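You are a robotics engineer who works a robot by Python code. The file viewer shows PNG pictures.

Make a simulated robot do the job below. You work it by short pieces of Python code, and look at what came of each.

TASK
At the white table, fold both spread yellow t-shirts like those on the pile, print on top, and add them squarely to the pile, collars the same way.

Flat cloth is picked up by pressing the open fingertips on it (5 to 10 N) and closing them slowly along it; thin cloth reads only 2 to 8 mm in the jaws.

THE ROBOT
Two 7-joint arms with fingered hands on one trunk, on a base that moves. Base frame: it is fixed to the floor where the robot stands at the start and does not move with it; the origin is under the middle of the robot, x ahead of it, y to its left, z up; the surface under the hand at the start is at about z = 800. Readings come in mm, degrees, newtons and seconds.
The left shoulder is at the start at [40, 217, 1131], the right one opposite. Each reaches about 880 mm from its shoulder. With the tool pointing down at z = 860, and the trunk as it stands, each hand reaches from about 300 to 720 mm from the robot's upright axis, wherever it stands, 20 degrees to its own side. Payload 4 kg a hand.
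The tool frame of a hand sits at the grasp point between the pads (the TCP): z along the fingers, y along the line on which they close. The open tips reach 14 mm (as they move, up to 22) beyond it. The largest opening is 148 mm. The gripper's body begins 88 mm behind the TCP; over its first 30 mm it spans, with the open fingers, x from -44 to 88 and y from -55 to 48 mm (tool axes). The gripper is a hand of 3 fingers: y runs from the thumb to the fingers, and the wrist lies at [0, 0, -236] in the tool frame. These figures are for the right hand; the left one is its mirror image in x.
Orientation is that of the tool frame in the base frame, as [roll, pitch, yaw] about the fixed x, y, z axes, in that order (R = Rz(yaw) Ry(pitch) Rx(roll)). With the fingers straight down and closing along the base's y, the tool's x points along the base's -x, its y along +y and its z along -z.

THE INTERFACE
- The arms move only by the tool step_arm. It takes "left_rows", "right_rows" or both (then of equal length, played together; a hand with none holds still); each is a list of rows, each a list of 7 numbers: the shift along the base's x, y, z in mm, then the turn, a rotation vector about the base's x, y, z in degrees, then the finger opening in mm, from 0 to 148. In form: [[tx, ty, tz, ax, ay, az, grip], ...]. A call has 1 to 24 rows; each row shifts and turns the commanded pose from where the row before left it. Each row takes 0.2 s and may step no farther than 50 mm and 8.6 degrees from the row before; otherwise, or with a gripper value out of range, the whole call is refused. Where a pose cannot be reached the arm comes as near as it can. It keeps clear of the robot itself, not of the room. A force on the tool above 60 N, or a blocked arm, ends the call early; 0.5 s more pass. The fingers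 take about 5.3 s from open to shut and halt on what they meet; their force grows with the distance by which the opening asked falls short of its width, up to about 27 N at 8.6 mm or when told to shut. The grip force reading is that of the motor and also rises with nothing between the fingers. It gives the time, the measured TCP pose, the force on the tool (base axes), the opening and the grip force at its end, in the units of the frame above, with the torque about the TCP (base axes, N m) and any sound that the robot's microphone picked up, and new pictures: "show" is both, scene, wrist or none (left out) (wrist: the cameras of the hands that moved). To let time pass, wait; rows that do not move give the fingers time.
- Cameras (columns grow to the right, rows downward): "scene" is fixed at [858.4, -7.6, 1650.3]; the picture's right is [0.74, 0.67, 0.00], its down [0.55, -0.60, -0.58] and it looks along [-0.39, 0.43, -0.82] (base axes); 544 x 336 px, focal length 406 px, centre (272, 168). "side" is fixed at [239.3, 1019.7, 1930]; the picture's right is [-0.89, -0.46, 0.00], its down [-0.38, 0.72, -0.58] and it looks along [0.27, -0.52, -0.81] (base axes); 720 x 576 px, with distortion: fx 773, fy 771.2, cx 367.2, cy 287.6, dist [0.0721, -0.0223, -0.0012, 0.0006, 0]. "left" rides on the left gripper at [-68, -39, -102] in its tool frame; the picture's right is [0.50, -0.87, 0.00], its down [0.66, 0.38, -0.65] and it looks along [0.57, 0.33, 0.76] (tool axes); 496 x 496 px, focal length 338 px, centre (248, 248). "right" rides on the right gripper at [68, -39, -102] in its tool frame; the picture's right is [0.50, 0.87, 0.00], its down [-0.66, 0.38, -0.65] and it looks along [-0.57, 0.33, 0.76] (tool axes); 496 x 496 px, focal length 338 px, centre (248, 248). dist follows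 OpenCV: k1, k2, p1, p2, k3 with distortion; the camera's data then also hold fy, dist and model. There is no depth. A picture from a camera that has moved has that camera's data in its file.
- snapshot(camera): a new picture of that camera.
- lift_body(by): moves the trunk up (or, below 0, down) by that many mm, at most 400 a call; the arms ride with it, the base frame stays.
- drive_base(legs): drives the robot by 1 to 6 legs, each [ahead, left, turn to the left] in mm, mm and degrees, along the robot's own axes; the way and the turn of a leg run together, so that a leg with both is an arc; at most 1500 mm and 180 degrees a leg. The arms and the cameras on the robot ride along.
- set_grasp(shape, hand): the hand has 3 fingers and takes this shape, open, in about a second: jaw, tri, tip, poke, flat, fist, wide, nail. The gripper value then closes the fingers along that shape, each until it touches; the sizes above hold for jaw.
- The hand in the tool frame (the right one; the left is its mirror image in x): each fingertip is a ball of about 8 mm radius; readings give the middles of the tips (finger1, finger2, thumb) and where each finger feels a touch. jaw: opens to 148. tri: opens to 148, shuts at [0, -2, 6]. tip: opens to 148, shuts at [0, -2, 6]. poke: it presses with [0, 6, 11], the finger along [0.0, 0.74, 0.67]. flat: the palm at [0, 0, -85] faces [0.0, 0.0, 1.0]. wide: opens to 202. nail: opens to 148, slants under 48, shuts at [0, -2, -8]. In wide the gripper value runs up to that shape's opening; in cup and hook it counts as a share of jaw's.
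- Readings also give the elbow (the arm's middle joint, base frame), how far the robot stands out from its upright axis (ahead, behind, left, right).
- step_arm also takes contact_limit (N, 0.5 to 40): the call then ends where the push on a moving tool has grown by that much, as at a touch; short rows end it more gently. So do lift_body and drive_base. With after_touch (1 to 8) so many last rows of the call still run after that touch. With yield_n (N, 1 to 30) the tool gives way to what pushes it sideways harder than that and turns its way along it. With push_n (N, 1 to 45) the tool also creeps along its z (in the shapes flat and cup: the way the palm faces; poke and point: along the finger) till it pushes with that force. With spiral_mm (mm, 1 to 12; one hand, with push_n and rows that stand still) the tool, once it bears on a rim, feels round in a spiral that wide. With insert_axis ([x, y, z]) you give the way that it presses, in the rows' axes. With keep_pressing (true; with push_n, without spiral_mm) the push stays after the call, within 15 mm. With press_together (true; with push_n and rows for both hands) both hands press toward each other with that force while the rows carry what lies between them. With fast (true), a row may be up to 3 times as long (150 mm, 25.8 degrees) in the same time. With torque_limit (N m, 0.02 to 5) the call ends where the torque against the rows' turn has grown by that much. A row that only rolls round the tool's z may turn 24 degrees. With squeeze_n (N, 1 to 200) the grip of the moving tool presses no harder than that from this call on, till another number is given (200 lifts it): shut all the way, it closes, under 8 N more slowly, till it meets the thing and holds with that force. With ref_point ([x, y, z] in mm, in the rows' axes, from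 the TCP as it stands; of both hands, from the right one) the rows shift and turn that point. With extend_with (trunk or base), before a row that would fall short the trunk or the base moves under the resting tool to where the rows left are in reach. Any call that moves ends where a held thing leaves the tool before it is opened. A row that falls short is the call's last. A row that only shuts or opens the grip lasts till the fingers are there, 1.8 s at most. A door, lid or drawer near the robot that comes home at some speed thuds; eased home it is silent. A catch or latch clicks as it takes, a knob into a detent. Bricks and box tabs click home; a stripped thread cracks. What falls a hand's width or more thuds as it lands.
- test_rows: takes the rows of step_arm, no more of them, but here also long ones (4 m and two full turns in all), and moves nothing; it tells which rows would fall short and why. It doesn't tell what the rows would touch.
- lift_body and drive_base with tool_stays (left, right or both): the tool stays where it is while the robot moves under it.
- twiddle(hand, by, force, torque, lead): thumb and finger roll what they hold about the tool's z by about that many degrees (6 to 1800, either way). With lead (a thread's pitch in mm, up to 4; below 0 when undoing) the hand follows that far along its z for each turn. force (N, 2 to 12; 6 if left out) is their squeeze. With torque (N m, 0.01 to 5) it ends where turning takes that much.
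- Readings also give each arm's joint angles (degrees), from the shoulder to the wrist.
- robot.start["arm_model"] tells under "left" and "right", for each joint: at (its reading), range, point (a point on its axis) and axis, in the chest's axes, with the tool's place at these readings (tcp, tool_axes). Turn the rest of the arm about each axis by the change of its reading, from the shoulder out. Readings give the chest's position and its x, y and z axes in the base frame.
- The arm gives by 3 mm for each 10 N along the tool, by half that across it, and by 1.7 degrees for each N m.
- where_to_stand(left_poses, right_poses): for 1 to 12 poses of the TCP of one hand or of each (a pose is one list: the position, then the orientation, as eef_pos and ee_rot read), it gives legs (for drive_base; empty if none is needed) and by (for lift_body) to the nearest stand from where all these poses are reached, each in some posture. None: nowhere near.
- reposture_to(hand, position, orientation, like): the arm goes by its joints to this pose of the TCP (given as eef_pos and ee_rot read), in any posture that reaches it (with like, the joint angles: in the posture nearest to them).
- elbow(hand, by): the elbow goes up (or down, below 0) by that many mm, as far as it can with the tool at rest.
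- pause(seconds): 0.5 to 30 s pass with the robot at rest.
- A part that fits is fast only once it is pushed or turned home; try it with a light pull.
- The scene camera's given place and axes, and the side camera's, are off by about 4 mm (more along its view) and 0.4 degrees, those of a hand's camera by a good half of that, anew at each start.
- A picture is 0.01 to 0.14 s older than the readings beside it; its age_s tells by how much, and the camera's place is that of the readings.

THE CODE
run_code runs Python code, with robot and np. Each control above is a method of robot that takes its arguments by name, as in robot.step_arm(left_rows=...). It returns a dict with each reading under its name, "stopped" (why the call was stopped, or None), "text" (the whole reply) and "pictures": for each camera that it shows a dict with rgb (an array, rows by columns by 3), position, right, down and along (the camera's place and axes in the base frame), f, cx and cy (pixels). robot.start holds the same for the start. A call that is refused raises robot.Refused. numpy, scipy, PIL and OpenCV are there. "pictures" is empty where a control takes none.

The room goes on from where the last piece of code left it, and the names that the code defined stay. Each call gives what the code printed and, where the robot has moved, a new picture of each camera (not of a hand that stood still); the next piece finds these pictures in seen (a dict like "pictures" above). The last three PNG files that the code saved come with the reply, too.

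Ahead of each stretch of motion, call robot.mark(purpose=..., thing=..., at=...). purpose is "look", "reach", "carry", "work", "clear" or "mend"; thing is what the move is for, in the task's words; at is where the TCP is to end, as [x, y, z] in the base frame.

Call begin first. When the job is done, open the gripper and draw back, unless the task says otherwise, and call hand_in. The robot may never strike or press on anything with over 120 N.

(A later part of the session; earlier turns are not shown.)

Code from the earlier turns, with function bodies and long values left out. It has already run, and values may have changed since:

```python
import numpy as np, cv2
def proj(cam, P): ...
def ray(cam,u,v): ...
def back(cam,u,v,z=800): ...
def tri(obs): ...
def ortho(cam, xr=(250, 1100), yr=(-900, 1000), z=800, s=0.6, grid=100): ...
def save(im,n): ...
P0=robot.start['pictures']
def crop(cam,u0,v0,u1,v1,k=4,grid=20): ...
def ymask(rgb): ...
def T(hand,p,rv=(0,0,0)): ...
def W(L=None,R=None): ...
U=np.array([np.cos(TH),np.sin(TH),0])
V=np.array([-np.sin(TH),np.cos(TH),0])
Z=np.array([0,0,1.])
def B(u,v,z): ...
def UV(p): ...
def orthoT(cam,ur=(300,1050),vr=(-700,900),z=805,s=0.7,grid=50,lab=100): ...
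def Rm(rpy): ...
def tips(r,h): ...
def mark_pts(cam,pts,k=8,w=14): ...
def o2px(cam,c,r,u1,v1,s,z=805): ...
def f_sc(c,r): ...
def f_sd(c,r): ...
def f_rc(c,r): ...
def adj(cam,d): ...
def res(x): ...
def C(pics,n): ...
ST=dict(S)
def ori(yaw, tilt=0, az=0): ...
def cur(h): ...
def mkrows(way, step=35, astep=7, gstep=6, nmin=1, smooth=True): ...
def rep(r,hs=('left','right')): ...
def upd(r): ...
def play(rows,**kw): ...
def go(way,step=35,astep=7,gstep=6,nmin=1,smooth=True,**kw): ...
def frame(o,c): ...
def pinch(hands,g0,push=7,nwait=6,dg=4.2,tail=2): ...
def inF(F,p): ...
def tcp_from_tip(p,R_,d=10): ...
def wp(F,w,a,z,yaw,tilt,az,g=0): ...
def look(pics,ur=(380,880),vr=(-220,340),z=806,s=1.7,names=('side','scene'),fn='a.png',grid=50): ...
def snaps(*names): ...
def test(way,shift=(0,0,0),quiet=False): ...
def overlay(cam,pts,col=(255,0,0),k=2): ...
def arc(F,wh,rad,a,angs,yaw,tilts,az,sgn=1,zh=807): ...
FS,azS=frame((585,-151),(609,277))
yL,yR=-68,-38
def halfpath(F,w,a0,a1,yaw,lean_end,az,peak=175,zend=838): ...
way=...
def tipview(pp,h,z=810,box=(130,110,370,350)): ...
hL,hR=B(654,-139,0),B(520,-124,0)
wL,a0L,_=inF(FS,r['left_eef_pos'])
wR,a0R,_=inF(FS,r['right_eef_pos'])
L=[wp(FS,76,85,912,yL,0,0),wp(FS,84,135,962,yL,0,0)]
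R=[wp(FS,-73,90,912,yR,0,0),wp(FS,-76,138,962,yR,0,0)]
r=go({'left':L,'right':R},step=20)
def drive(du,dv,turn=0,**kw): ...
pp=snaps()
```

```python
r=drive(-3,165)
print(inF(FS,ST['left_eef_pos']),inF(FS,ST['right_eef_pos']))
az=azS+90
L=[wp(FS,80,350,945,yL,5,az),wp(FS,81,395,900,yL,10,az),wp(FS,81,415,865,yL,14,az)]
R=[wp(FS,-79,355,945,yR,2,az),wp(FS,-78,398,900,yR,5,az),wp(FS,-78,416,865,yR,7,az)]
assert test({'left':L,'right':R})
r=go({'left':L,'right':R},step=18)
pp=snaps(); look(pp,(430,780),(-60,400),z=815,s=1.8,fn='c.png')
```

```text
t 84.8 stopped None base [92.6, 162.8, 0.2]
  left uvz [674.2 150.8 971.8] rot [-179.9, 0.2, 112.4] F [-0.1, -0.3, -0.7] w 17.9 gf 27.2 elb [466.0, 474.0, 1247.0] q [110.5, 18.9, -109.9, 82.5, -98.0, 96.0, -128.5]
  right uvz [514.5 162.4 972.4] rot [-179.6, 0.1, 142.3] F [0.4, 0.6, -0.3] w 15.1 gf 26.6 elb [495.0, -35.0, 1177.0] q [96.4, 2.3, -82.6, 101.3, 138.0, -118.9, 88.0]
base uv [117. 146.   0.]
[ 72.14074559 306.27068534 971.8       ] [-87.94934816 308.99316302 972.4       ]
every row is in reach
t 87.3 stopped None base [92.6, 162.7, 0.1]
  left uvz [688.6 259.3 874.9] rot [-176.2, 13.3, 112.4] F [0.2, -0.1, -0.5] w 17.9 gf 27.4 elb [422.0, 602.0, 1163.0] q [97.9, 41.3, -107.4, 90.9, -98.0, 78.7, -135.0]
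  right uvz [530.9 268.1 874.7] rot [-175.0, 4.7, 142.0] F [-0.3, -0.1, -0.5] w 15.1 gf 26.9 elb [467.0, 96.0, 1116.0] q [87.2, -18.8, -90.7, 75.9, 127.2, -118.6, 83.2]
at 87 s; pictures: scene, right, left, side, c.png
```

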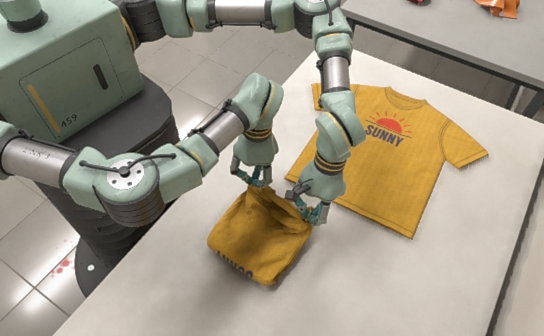

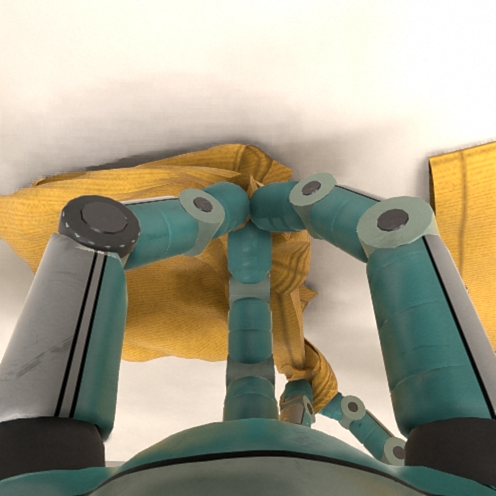

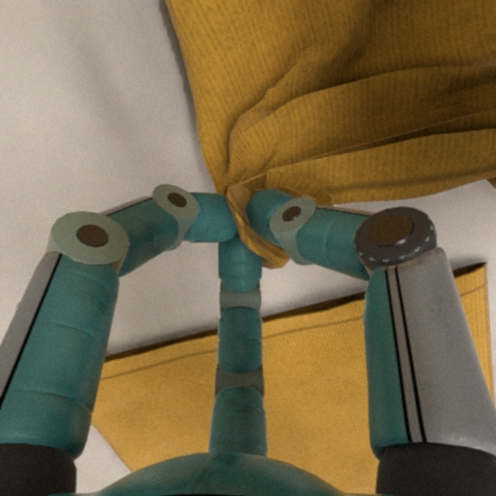

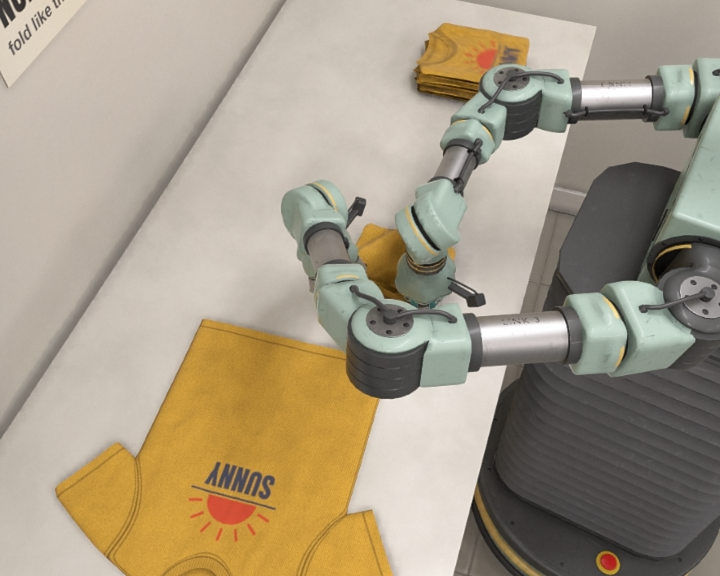

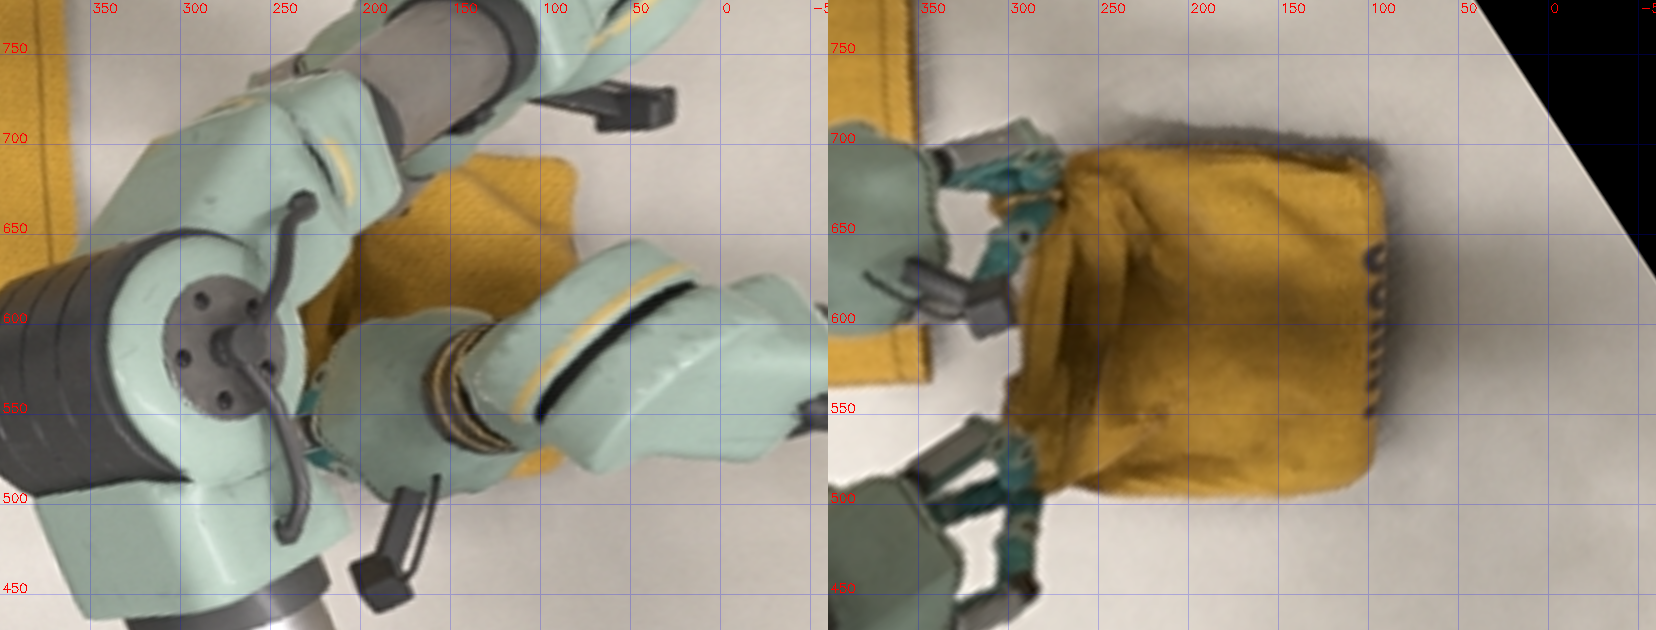

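```python
PILE0=pp['side']
save(np.hstack([orthoT(C(pp,'side'),(460,760),(-530,-270),855,3,10,50),orthoT(C(P0,'side'),(580,840),(540,840),805,3,10,50).transpose(1,0,2)[:,::-1]]),'b.png')
L3=[wp(FS,79,417,845,yL,15,az),wp(FS,77,417,830,yL,15,az)]; R3=[wp(FS,-77,418,845,yR,7,az),wp(FS,-75,418,830,yR,7,az)]
L4=[wp(FS,77,420,831,yL,15,az,20),wp(FS,77,432,842,yL,13,az,30),wp(FS,75,425,885,yL,6,az,30)]
R4=[wp(FS,-75,421,831,yR,7,az,20),wp(FS,-75,431,842,yR,6,az,30),wp(FS,-73,424,885,yR,2,az,30)]
assert test({'left':L3+L4,'right':R3+R4})
r=go({'left':L3,'right':R3},step=10)
robot.mark(purpose='clear',thing='print-down yellow t-shirt: let go of the hem',at=R4[-1][0].tolist())
r=go({'left':L4,'right':R4},step=14,gstep=4.5)
pp=snaps(); look(pp,(430,780),(-60,400),z=820,s=1.8,fn='c.png')
```

```text
every row is in reach
t 89.2 stopped None base [92.6, 162.7, 0.1]
  left uvz [685.5 263.8 839.3] rot [-175.8, 14.5, 112.5] F [0.7, -0.2, -0.1] w 17.9 gf 27.0 elb [420.0, 607.0, 1141.0] q [93.4, 42.3, -107.2, 90.9, -98.8, 74.3, -134.6]
  right uvz [533.2 272.2 839.7] rot [-174.9, 5.0, 142.4] F [0.2, -0.1, 0.5] w 15.1 gf 27.0 elb [462.0, 102.0, 1086.0] q [82.0, -19.9, -91.6, 73.3, 121.7, -118.2, 81.1]
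t 91.9 stopped None base [92.6, 162.7, 0.1]
  left uvz [683.9 271.  895. ] rot [-178.3, 5.9, 112.1] F [0.7, 0.3, -0.7] w 28.2 gf 0.1 elb [427.0, 590.0, 1189.0] q [103.2, 38.9, -110.9, 92.2, -101.6, 85.6, -133.5]
  right uvz [536.1 277.5 895.4] rot [-178.5, 1.3, 142.0] F [-0.3, -0.9, -1.1] w 29.8 gf 0.1 elb [471.0, 86.0, 1116.0] q [87.2, -17.3, -86.1, 77.4, 125.9, -118.1, 82.3]
at 92 s; pictures: scene, right, left, side, b.png, c.png
```

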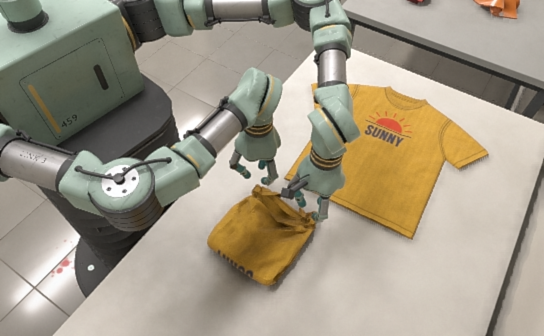

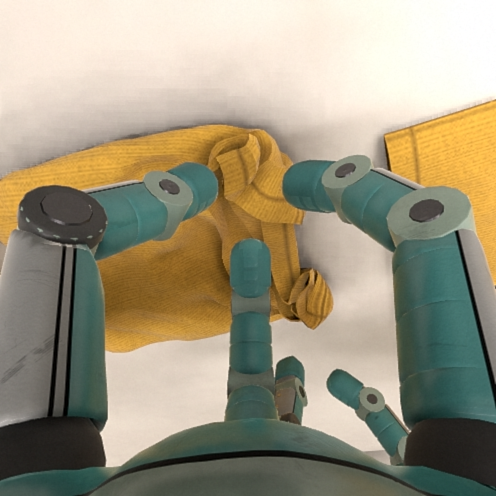

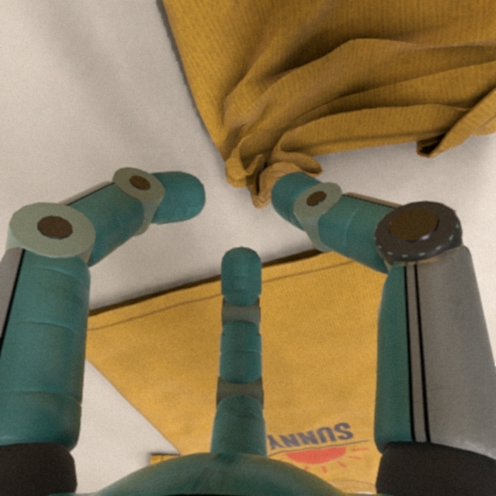

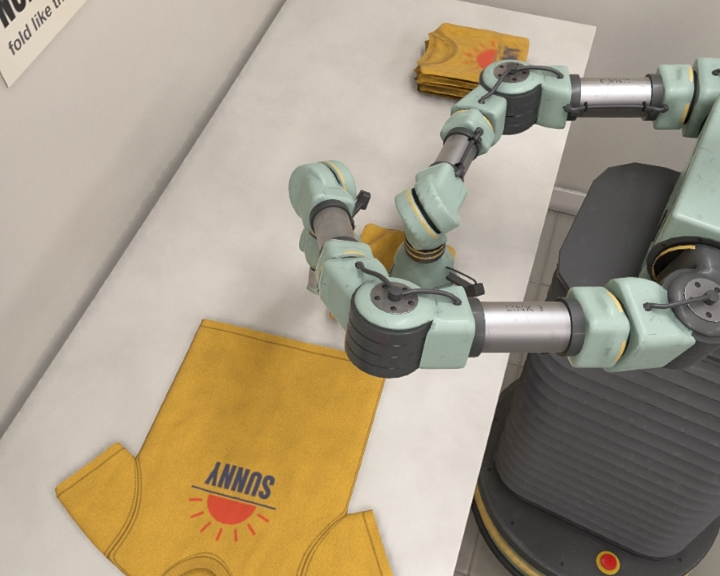

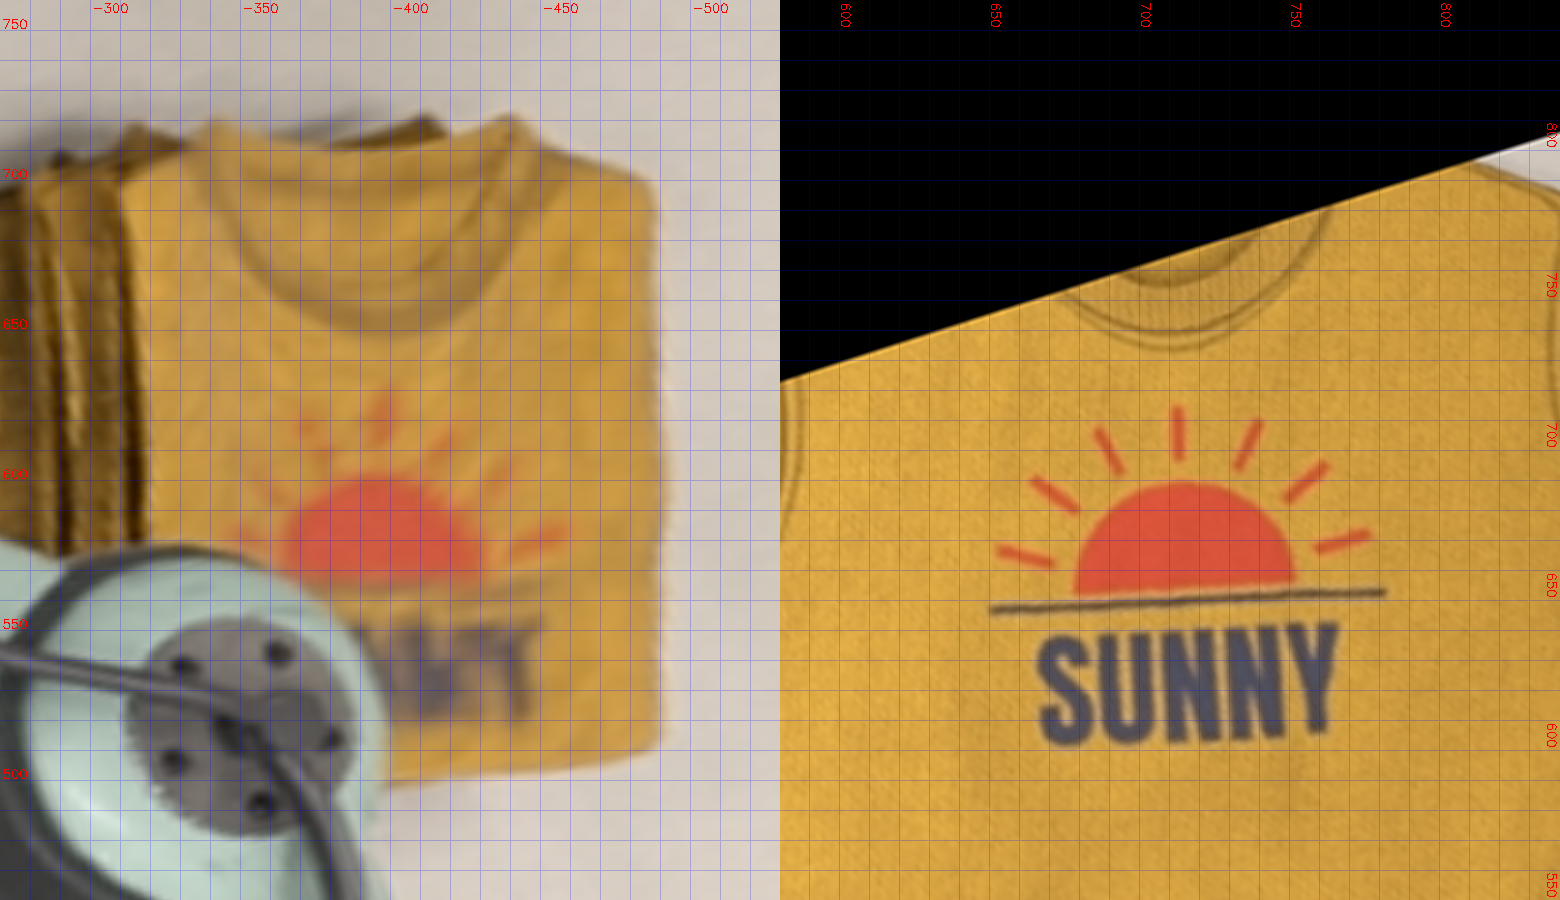

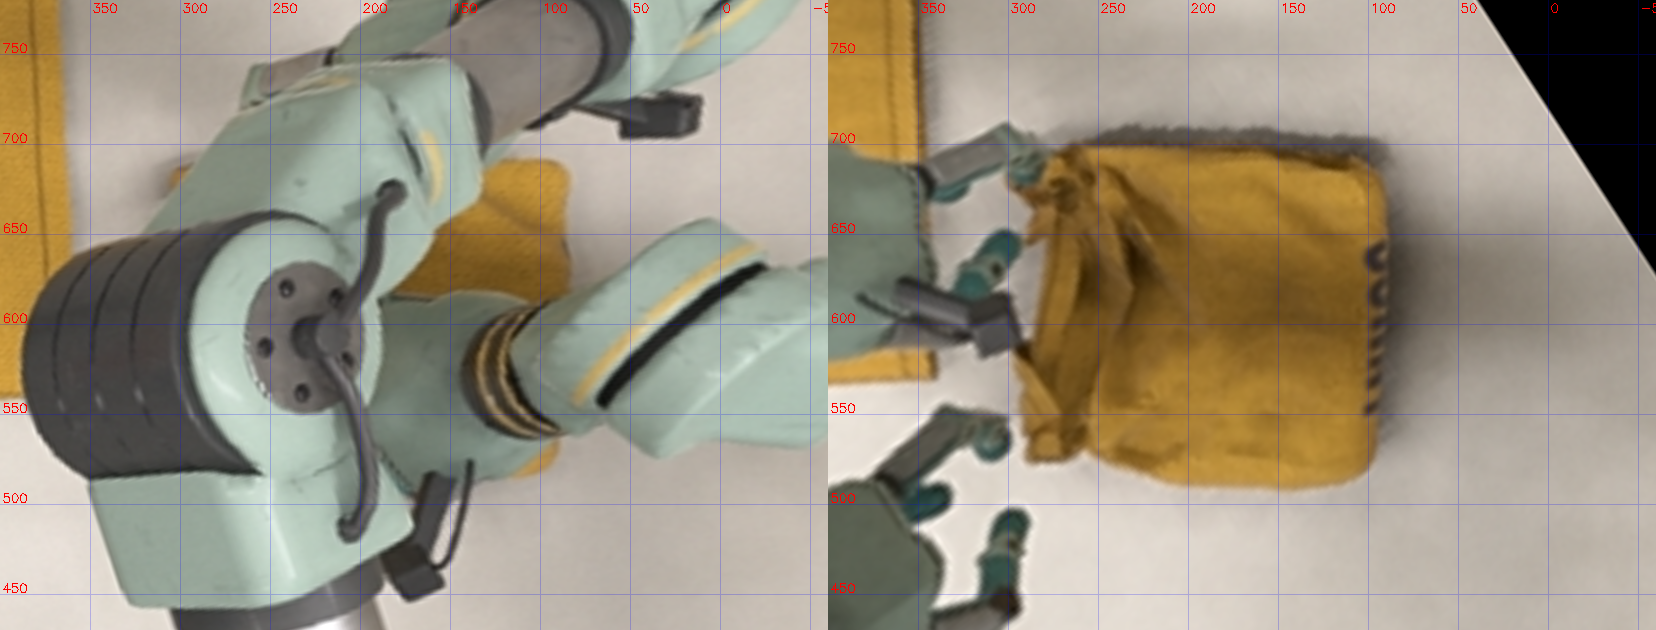

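```python
print('wall foot',[UV(back(C(P0,'side'),u,v,0)).round(0) for u,v in [(556,212),(640,226)]])
nL,nR=B(672,111,0),B(533,118,0)
way={'left':[(B(678,180,892),ori(yL),29),(nL+868*Z,ori(yL),29)],'right':[(B(535,185,892),ori(yR),29),(nR+868*Z,ori(yR),29)]}
assert test(way)
robot.mark(purpose='reach',thing='folded yellow t-shirt: both corners of its fold',at=(nR+820*Z).tolist())
r=go(way,step=28)
pp=snaps()
save(np.hstack([tipview(pp,'left',822),tipview(pp,'right',822)]),'a.png')
save(np.hstack([orthoT(C(pp,'left'),(590,750),(40,200),820,4,10,50),orthoT(C(pp,'right'),(460,620),(40,200),820,4,10,50)]),'b.png')
look(pp,(430,780),(-60,400),z=820,s=1.8,fn='c.png')
```

```text
wall foot [array([ 335., -805.,    0.]), array([  71., -828.,    0.])]
every row is in reach
t 93.9 stopped None base [92.6, 162.7, 0.1]
  left uvz [671.7 109.7 867.7] rot [-179.9, 0.0, 112.0] F [0.7, -0.3, -0.4] w 27.9 gf 0.1 elb [490.0, 439.0, 1178.0] q [98.7, 13.4, -110.3, 79.1, -103.7, 87.9, -121.3]
  right uvz [532.3 117.  868.4] rot [179.9, 0.0, 142.0] F [-0.2, -0.1, -0.7] w 29.4 gf 0.1 elb [494.0, -79.0, 1085.0] q [81.9, 9.1, -85.2, 104.4, 122.1, -117.2, 82.1]
at 94 s; pictures: scene, right, left, side, a.png, b.png, c.png
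```

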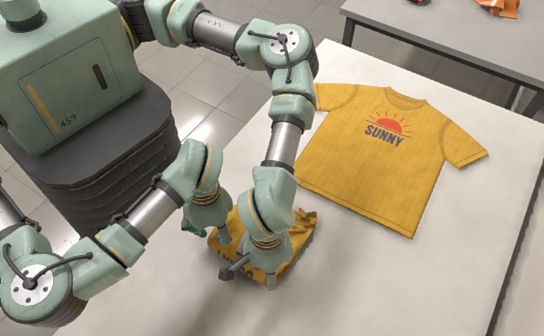

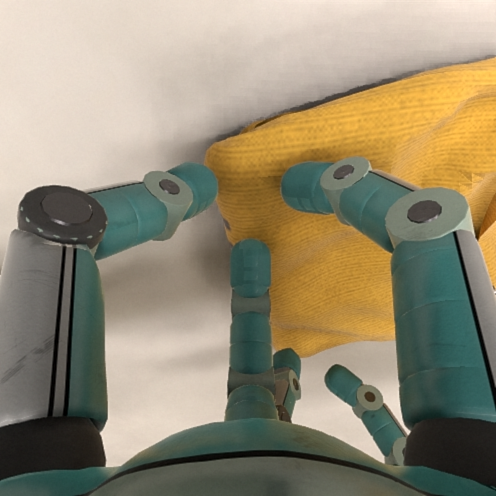

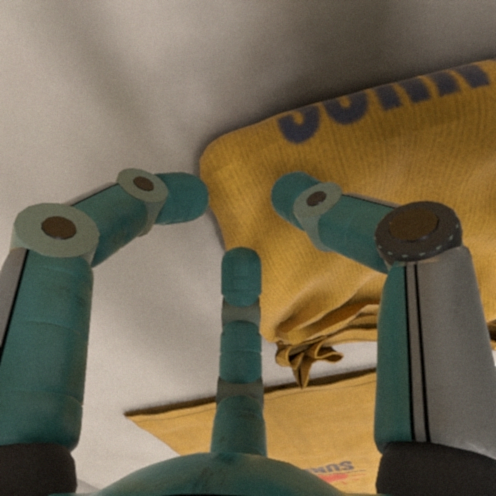

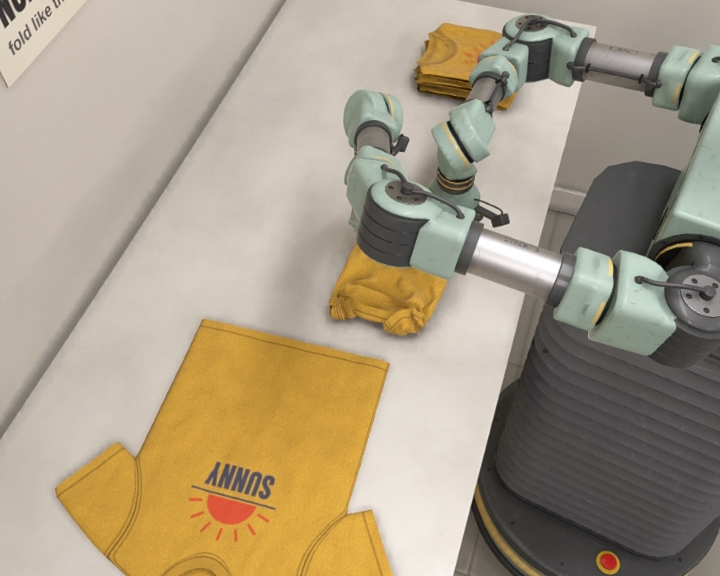

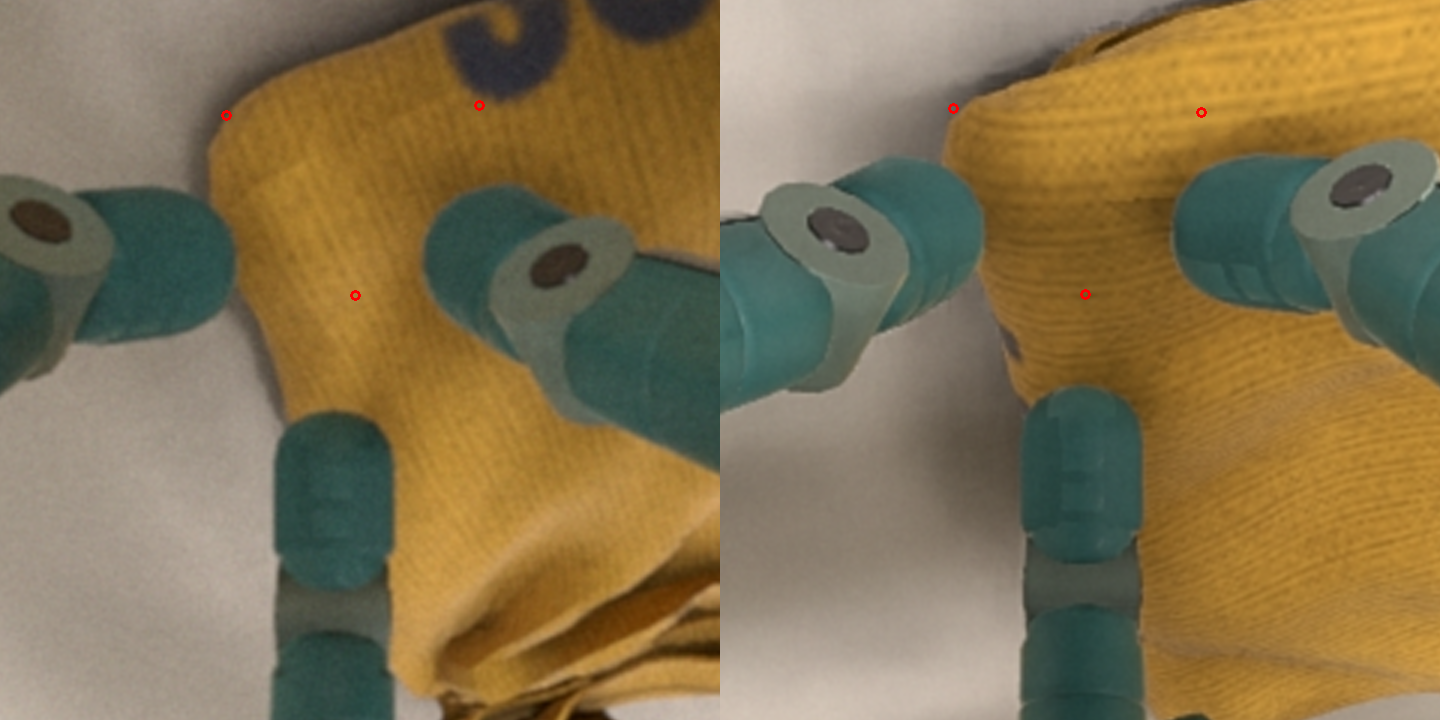

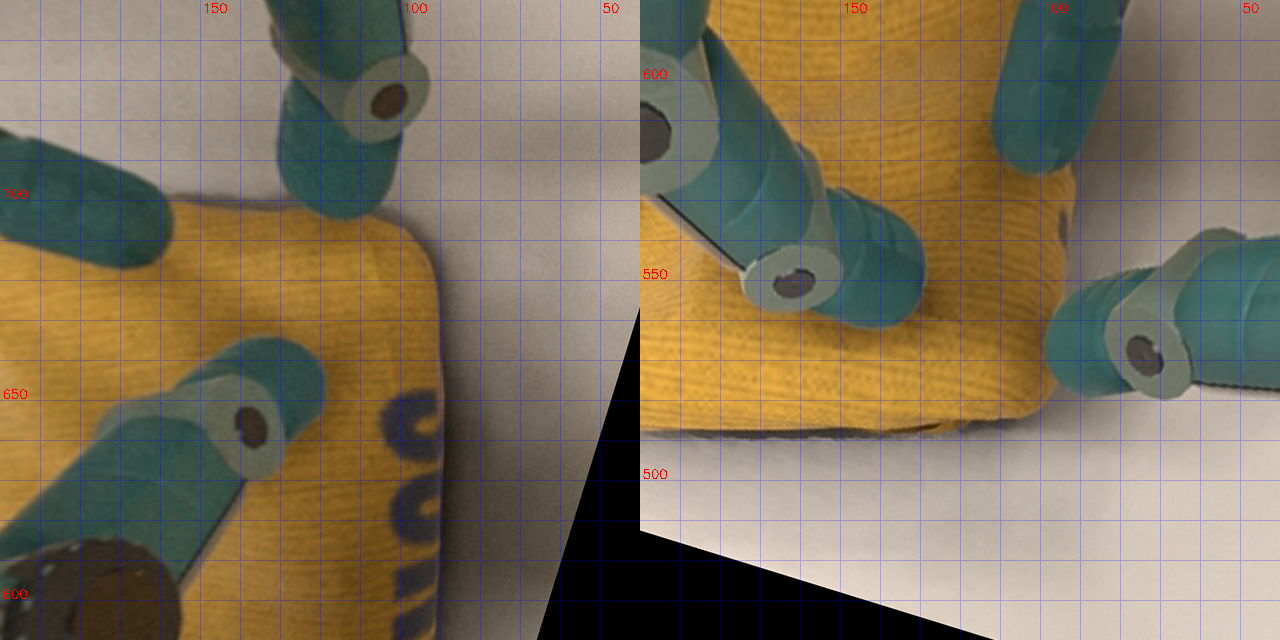

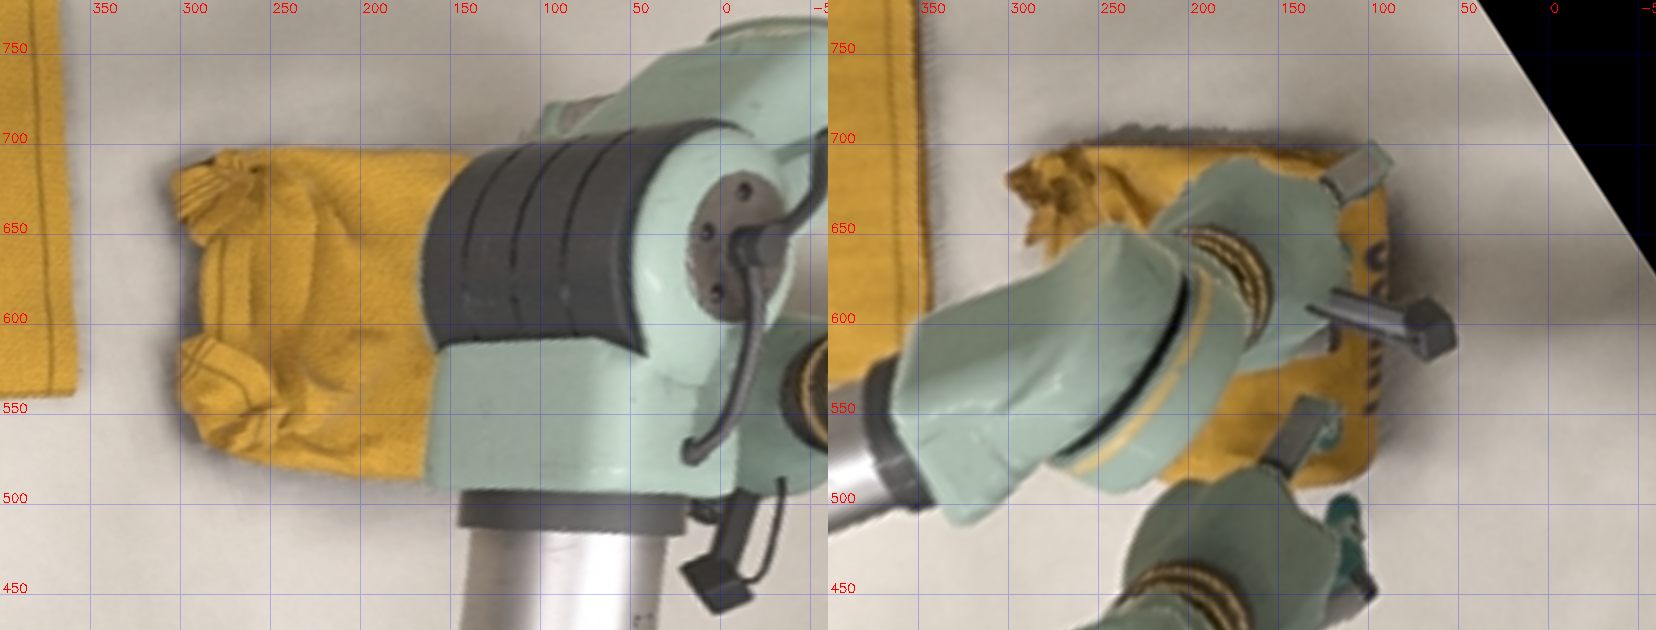

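```python
nL,nR=B(674,118,0),B(532,124,0)
r=go({'left':[(nL+830*Z,ori(yL),29)],'right':[(nR+830*Z,ori(yR),29)]},step=12)
r=pinch(['left','right'],29,push=9,nwait=6,dg=4.83)
if min(r['left_width'],r['right_width'])>11.5:
    robot.mark(purpose='carry',thing='folded yellow t-shirt to the pile',at=B(508,-469,880).tolist())
    r=go({'left':[(nL+835*Z,ori(yL),0),(nL+B(3,8,900),ori(yL),0)],'right':[(nR+835*Z,ori(yR),0),(nR+B(-3,8,900),ori(yR),0)]},step=12)
```

```text
t 96.0 stopped None base [92.6, 162.7, 0.1]
  left uvz [674.4 118.4 830.4] rot [-179.9, 0.0, 112.0] F [0.5, -0.1, 0.1] w 30.3 gf 0.0 elb [491.0, 444.0, 1154.0] q [95.0, 14.1, -111.4, 78.6, -105.4, 84.5, -120.4]
  right uvz [533.  124.3 829.2] rot [179.9, 0.0, 142.0] F [-0.2, 0.1, 0.7] w 29.4 gf 0.1 elb [489.0, -70.9, 1054.0] q [77.1, 7.9, -86.6, 102.3, 115.9, -115.5, 80.1]
t 100.3 stopped None base [92.6, 162.7, 0.1]
  left uvz [673.1 118.1 818.6] rot [-180.0, -0.2, 112.1] F [-3.5, 0.1, 9.3] w 17.7 gf 26.8 elb [492.0, 442.0, 1146.0] q [93.7, 13.7, -111.8, 77.9, -105.9, 83.6, -120.0]
  right uvz [534.6 124.2 818.3] rot [179.6, 0.3, 141.9] F [3.6, -0.3, 9.3] w 16.0 gf 26.6 elb [487.0, -71.0, 1044.0] q [75.7, 7.9, -86.8, 101.5, 113.6, -114.9, 79.0]
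t 102.3 stopped None base [92.6, 162.7, 0.1]
  left uvz [676.7 127.  894.3] rot [-179.9, 0.0, 112.0] F [-3.0, 0.5, -1.3] w 17.0 gf 26.8 elb [484.0, 455.0, 1196.0] q [102.0, 15.8, -110.4, 80.5, -102.0, 89.7, -123.8]
  right uvz [527.8 131.8 895.6] rot [-179.6, -0.1, 141.9] F [3.6, 0.4, -0.7] w 15.6 gf 27.0 elb [498.0, -64.0, 1114.0] q [87.0, 6.8, -86.0, 103.4, 126.7, -116.0, 83.5]
at 102 s; pictures: scene, right, left, side
```

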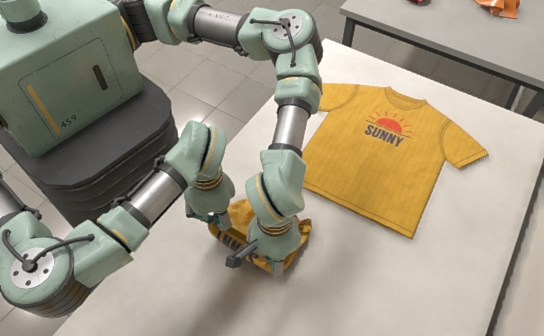

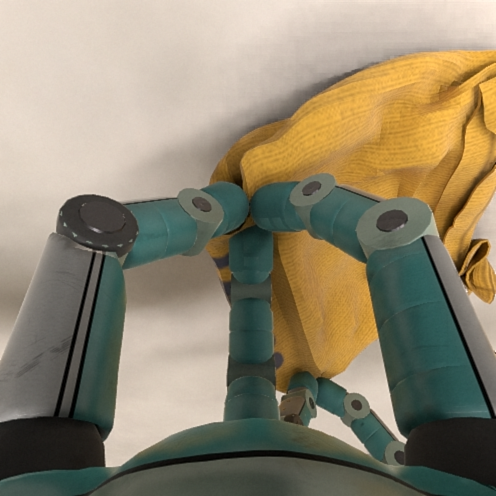

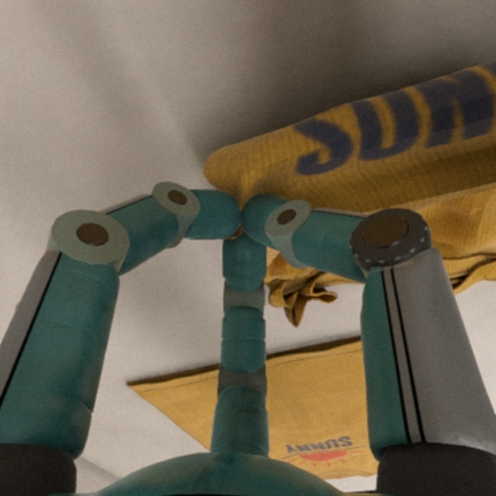

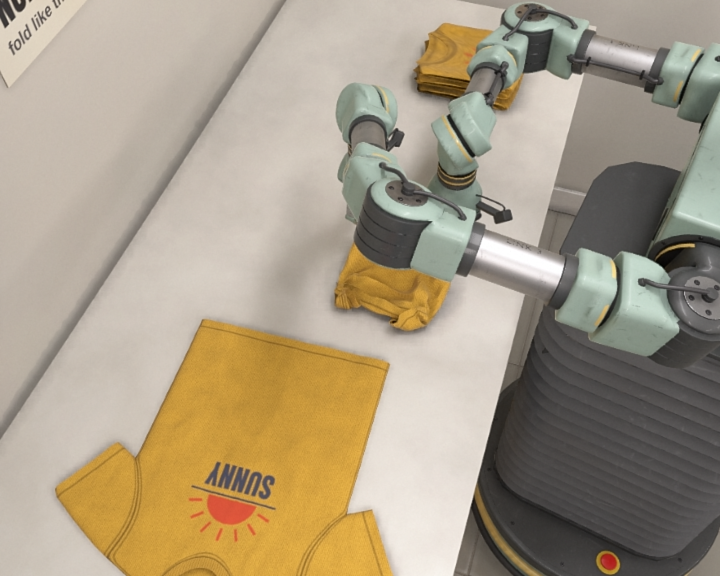

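```python
az0=np.degrees(np.arctan2(*(np.array(ST['left_eef_pos'])-np.array(ST['right_eef_pos']))[[1,0]])); print(az0)
def pair(c,az,sp,tilt=0,taz=0,g=0,yl=None,yr=None,a0=None):
    a0=az0 if a0 is None else a0
    d=np.array([np.cos(np.radians(az)),np.sin(np.radians(az)),0]); out=[]
    for s_,y in ((1,yL if yl is None else yl),(-1,yR if yr is None else yr)):
        R_=ori(y+az-a0,tilt,taz); out.append((tcp_from_tip(np.array(c)+s_*sp/2*d,R_),R_,g))
    return out
def pway(ps): return {'left':[p[0] for p in ps],'right':[p[1] for p in ps]}
way=pway([pair(B(602,135,960),az0,140),pair(B(602,138,1040),az0+3,139),pair(B(602,130,1075),az0+25,139),pair(B(602,105,1085),az0+55,139),pair(B(600,80,1085),91,139)])
assert test(way)
r=go(way,step=22,astep=5)
pp=snaps()
```

```text
7.363449344203919
every row is in reach
t 108.6 stopped None base [92.6, 162.7, 0.1]
  left uvz [ 611.5  147.7 1096.2] rot [-180.0, 0.0, -164.4] F [0.4, -0.9, -0.9] w 16.7 gf 27.1 elb [429.0, 482.0, 1320.0] q [123.4, 20.4, -103.9, 88.6, -94.3, 109.2, -45.4]
  right uvz [ 590.3   11.3 1094.6] rot [179.8, -0.4, -134.2] F [-0.2, 1.1, -0.1] w 15.5 gf 27.5 elb [468.0, -138.0, 1250.0] q [108.6, 18.4, -80.7, 86.7, 157.2, -134.1, -13.7]
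at 109 s; pictures: scene, right, left, side
```

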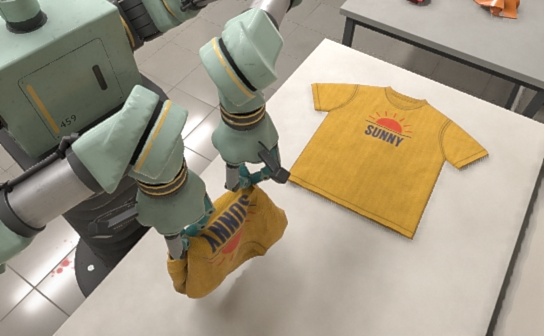

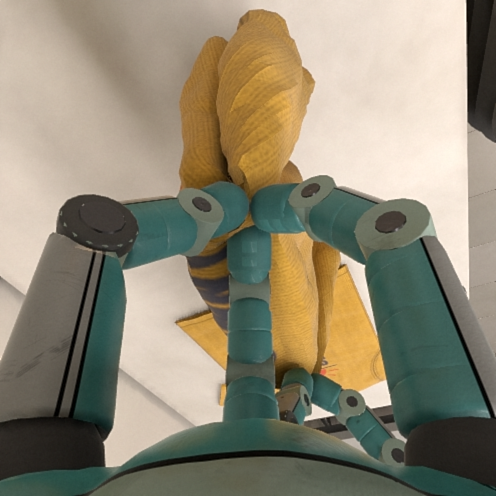

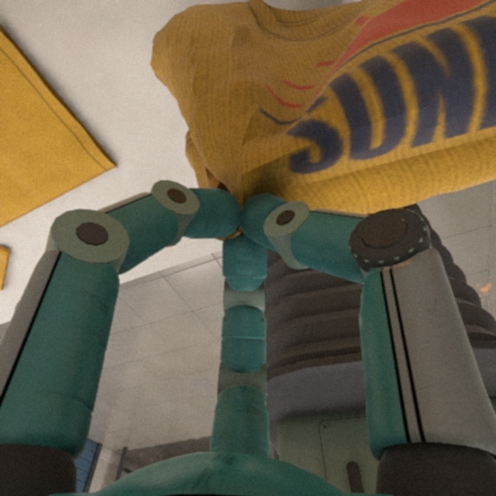

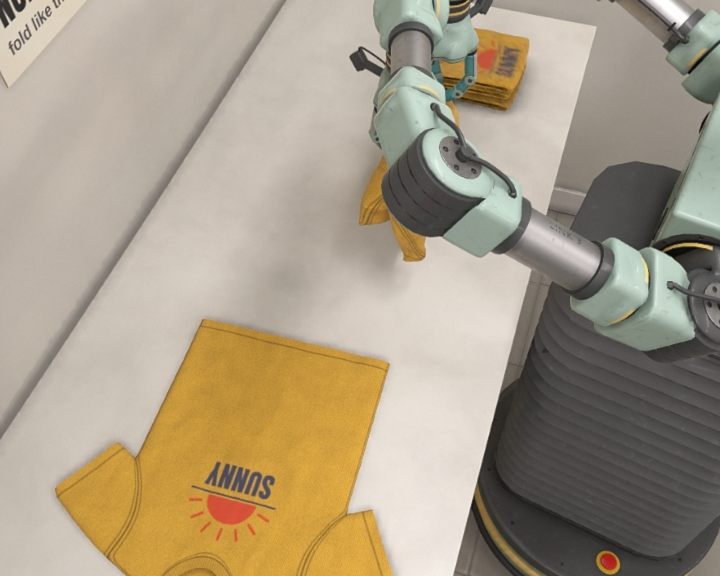

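```python
save(np.hstack([crop(pp['scene'],150,170,310,310,6,10),crop(pp['side'],340,90,480,270,5,10)[:840]]),'a.png')
def plane_view(cam,o,e1,e2,r1,r2,s=3):
    H=int((r2[1]-r2[0])*s); W_=int((r1[1]-r1[0])*s)
    A,Bb=np.meshgrid(r1[0]+(np.arange(W_)+.5)/s,r2[1]-(np.arange(H)+.5)/s)
    uv,zz=proj(cam,o+A[...,None]*e1+Bb[...,None]*e2); uv[zz<=0]=-10
    im=cv2.remap(np.ascontiguousarray(cam['rgb']),(uv[...,0]-.5).astype(np.float32),(uv[...,1]-.5).astype(np.float32),cv2.INTER_CUBIC)
    for b in np.arange(np.ceil(r2[0]/50)*50,r2[1],50):
        y=int((r2[1]-b)*s); cv2.line(im,(0,y),(W_,y),(0,0,255),1); cv2.putText(im,str(int(b)),(2,y-2),0,.45,(255,0,0),1)
    for a in np.arange(np.ceil(r1[0]/50)*50,r1[1],50):
        x=int((a-r1[0])*s); cv2.line(im,(x,0),(x,H),(0,0,255),1); cv2.putText(im,str(int(a)),(x+2,12),0,.45,(255,0,0),1)
    return im
c=(np.array(ST['left_eef_pos'])+np.array(ST['right_eef_pos']))/2; c[2]=0
save(np.hstack([plane_view(C(pp,'scene'),c+np.array([d,0,0]),np.array([0,1.,0]),Z,(-140,140),(800,1120),2.4) for d in (20,35)]),'b.png')
```

```text
at 109 s; pictures: a.png, b.png
```

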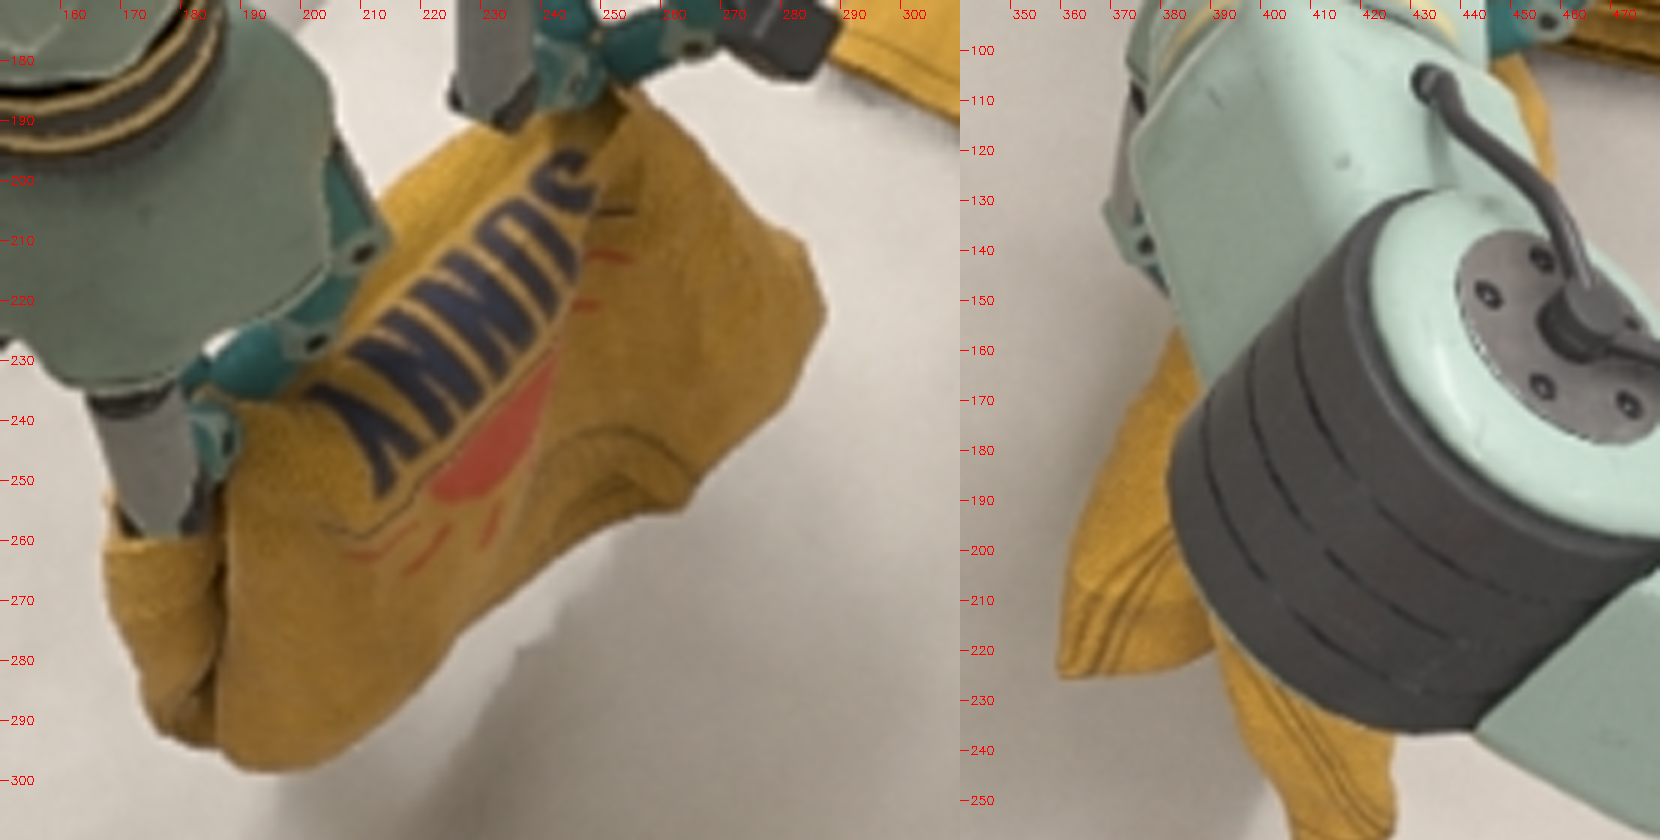

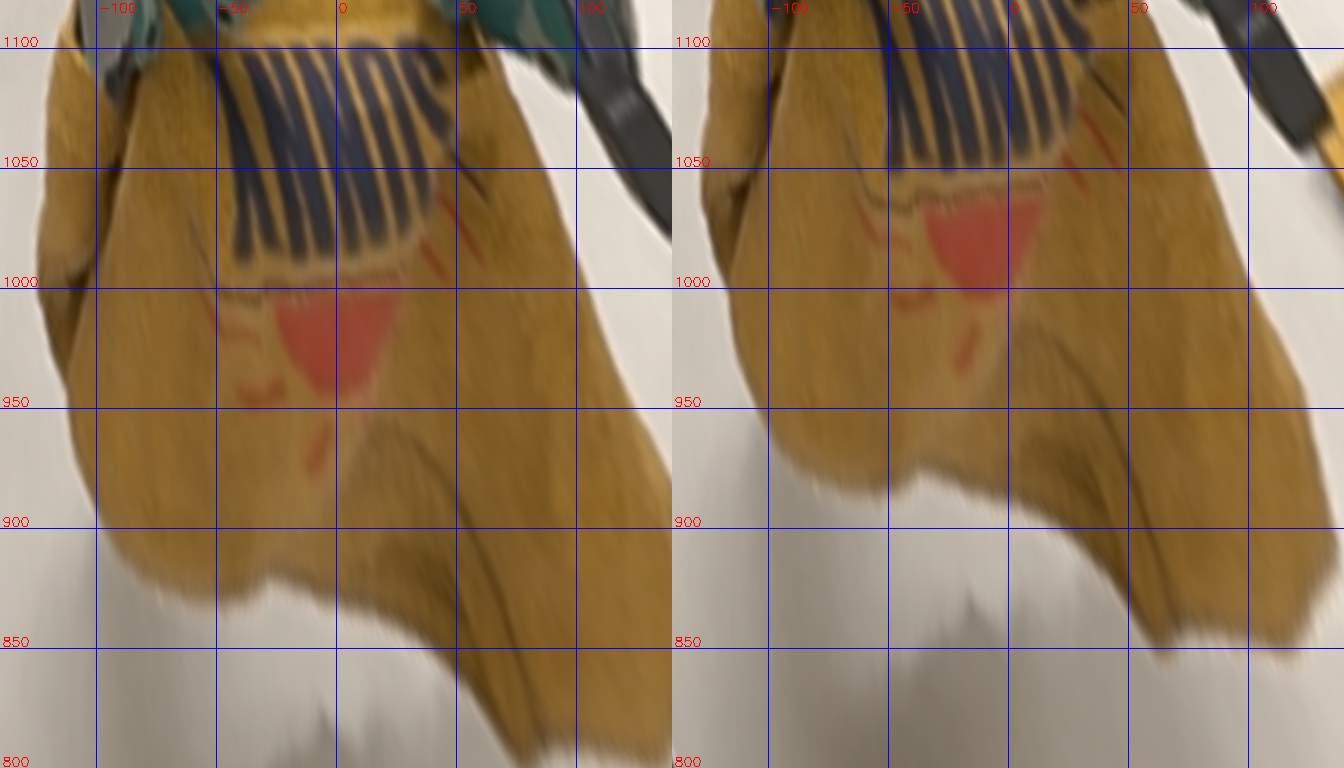

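```python
s_,c_,l_,r_=C(pp,'side'),C(pp,'scene'),pp['left'],C(pp,'right')
def rel(p): d=np.array(p)-c; return d.round(0)
for o in [[(c_,287.5,222),(s_,360,225)],[(c_,281,237),(s_,360,225)],[(c_,287.5,222),(l_,153,50)],[(c_,281,237),(l_,180,10)],[(s_,360,225),(l_,180,10)],[(c_,263,255),(l_,250,2)],[(c_,195,299),(r_,215,38)],[(c_,186,294),(r_,255,10)],[(c_,168,262),(r_,255,10)],[(c_,213,253),(r_,205,258)],[(c_,247,196),(l_,303,160)]]:
    p,e=tri(o); print([x[1:] for x in o],rel(p),np.round(e,1))
save(np.hstack([crop(pp['left'],120,0,420,250,3,20),crop(pp['right'],140,0,390,250,3,20)]),'a.png')
save(crop(pp['side'],340,130,460,280,6,10),'b.png')
```

```text
[(287.5, 222), (360, 225)] [ 50. 117. 938.] [0.1 0.1]
[(281, 237), (360, 225)] [ 57.  96. 912.] [3.5 3.5]
[(287.5, 222), (153, 50)] [ 40. 132. 905.] [1.5 1.5]
[(281, 237), (180, 10)] [ 56.  99. 911.] [5.2 5.2]
[(360, 225), (180, 10)] [ 59. 102. 917.] [1. 1.]
[(263, 255), (250, 2)] [ 47.  53. 882.] [3.2 3.2]
[(195, 299), (215, 38)] [  16. -103.  901.] [2.4 2.4]
[(186, 294), (255, 10)] [ -17. -107.  863.] [4.6 4.6]
[(168, 262), (255, 10)] [ -17. -117. 1027.] [12.1 12.1]
[(213, 253), (205, 258)] [  36.  -47. 1071.] [9.6 9.6]
[(247, 196), (303, 160)] [  20.   45. 1090.] [0.1 0.1]
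at 109 s; pictures: a.png, b.png
```

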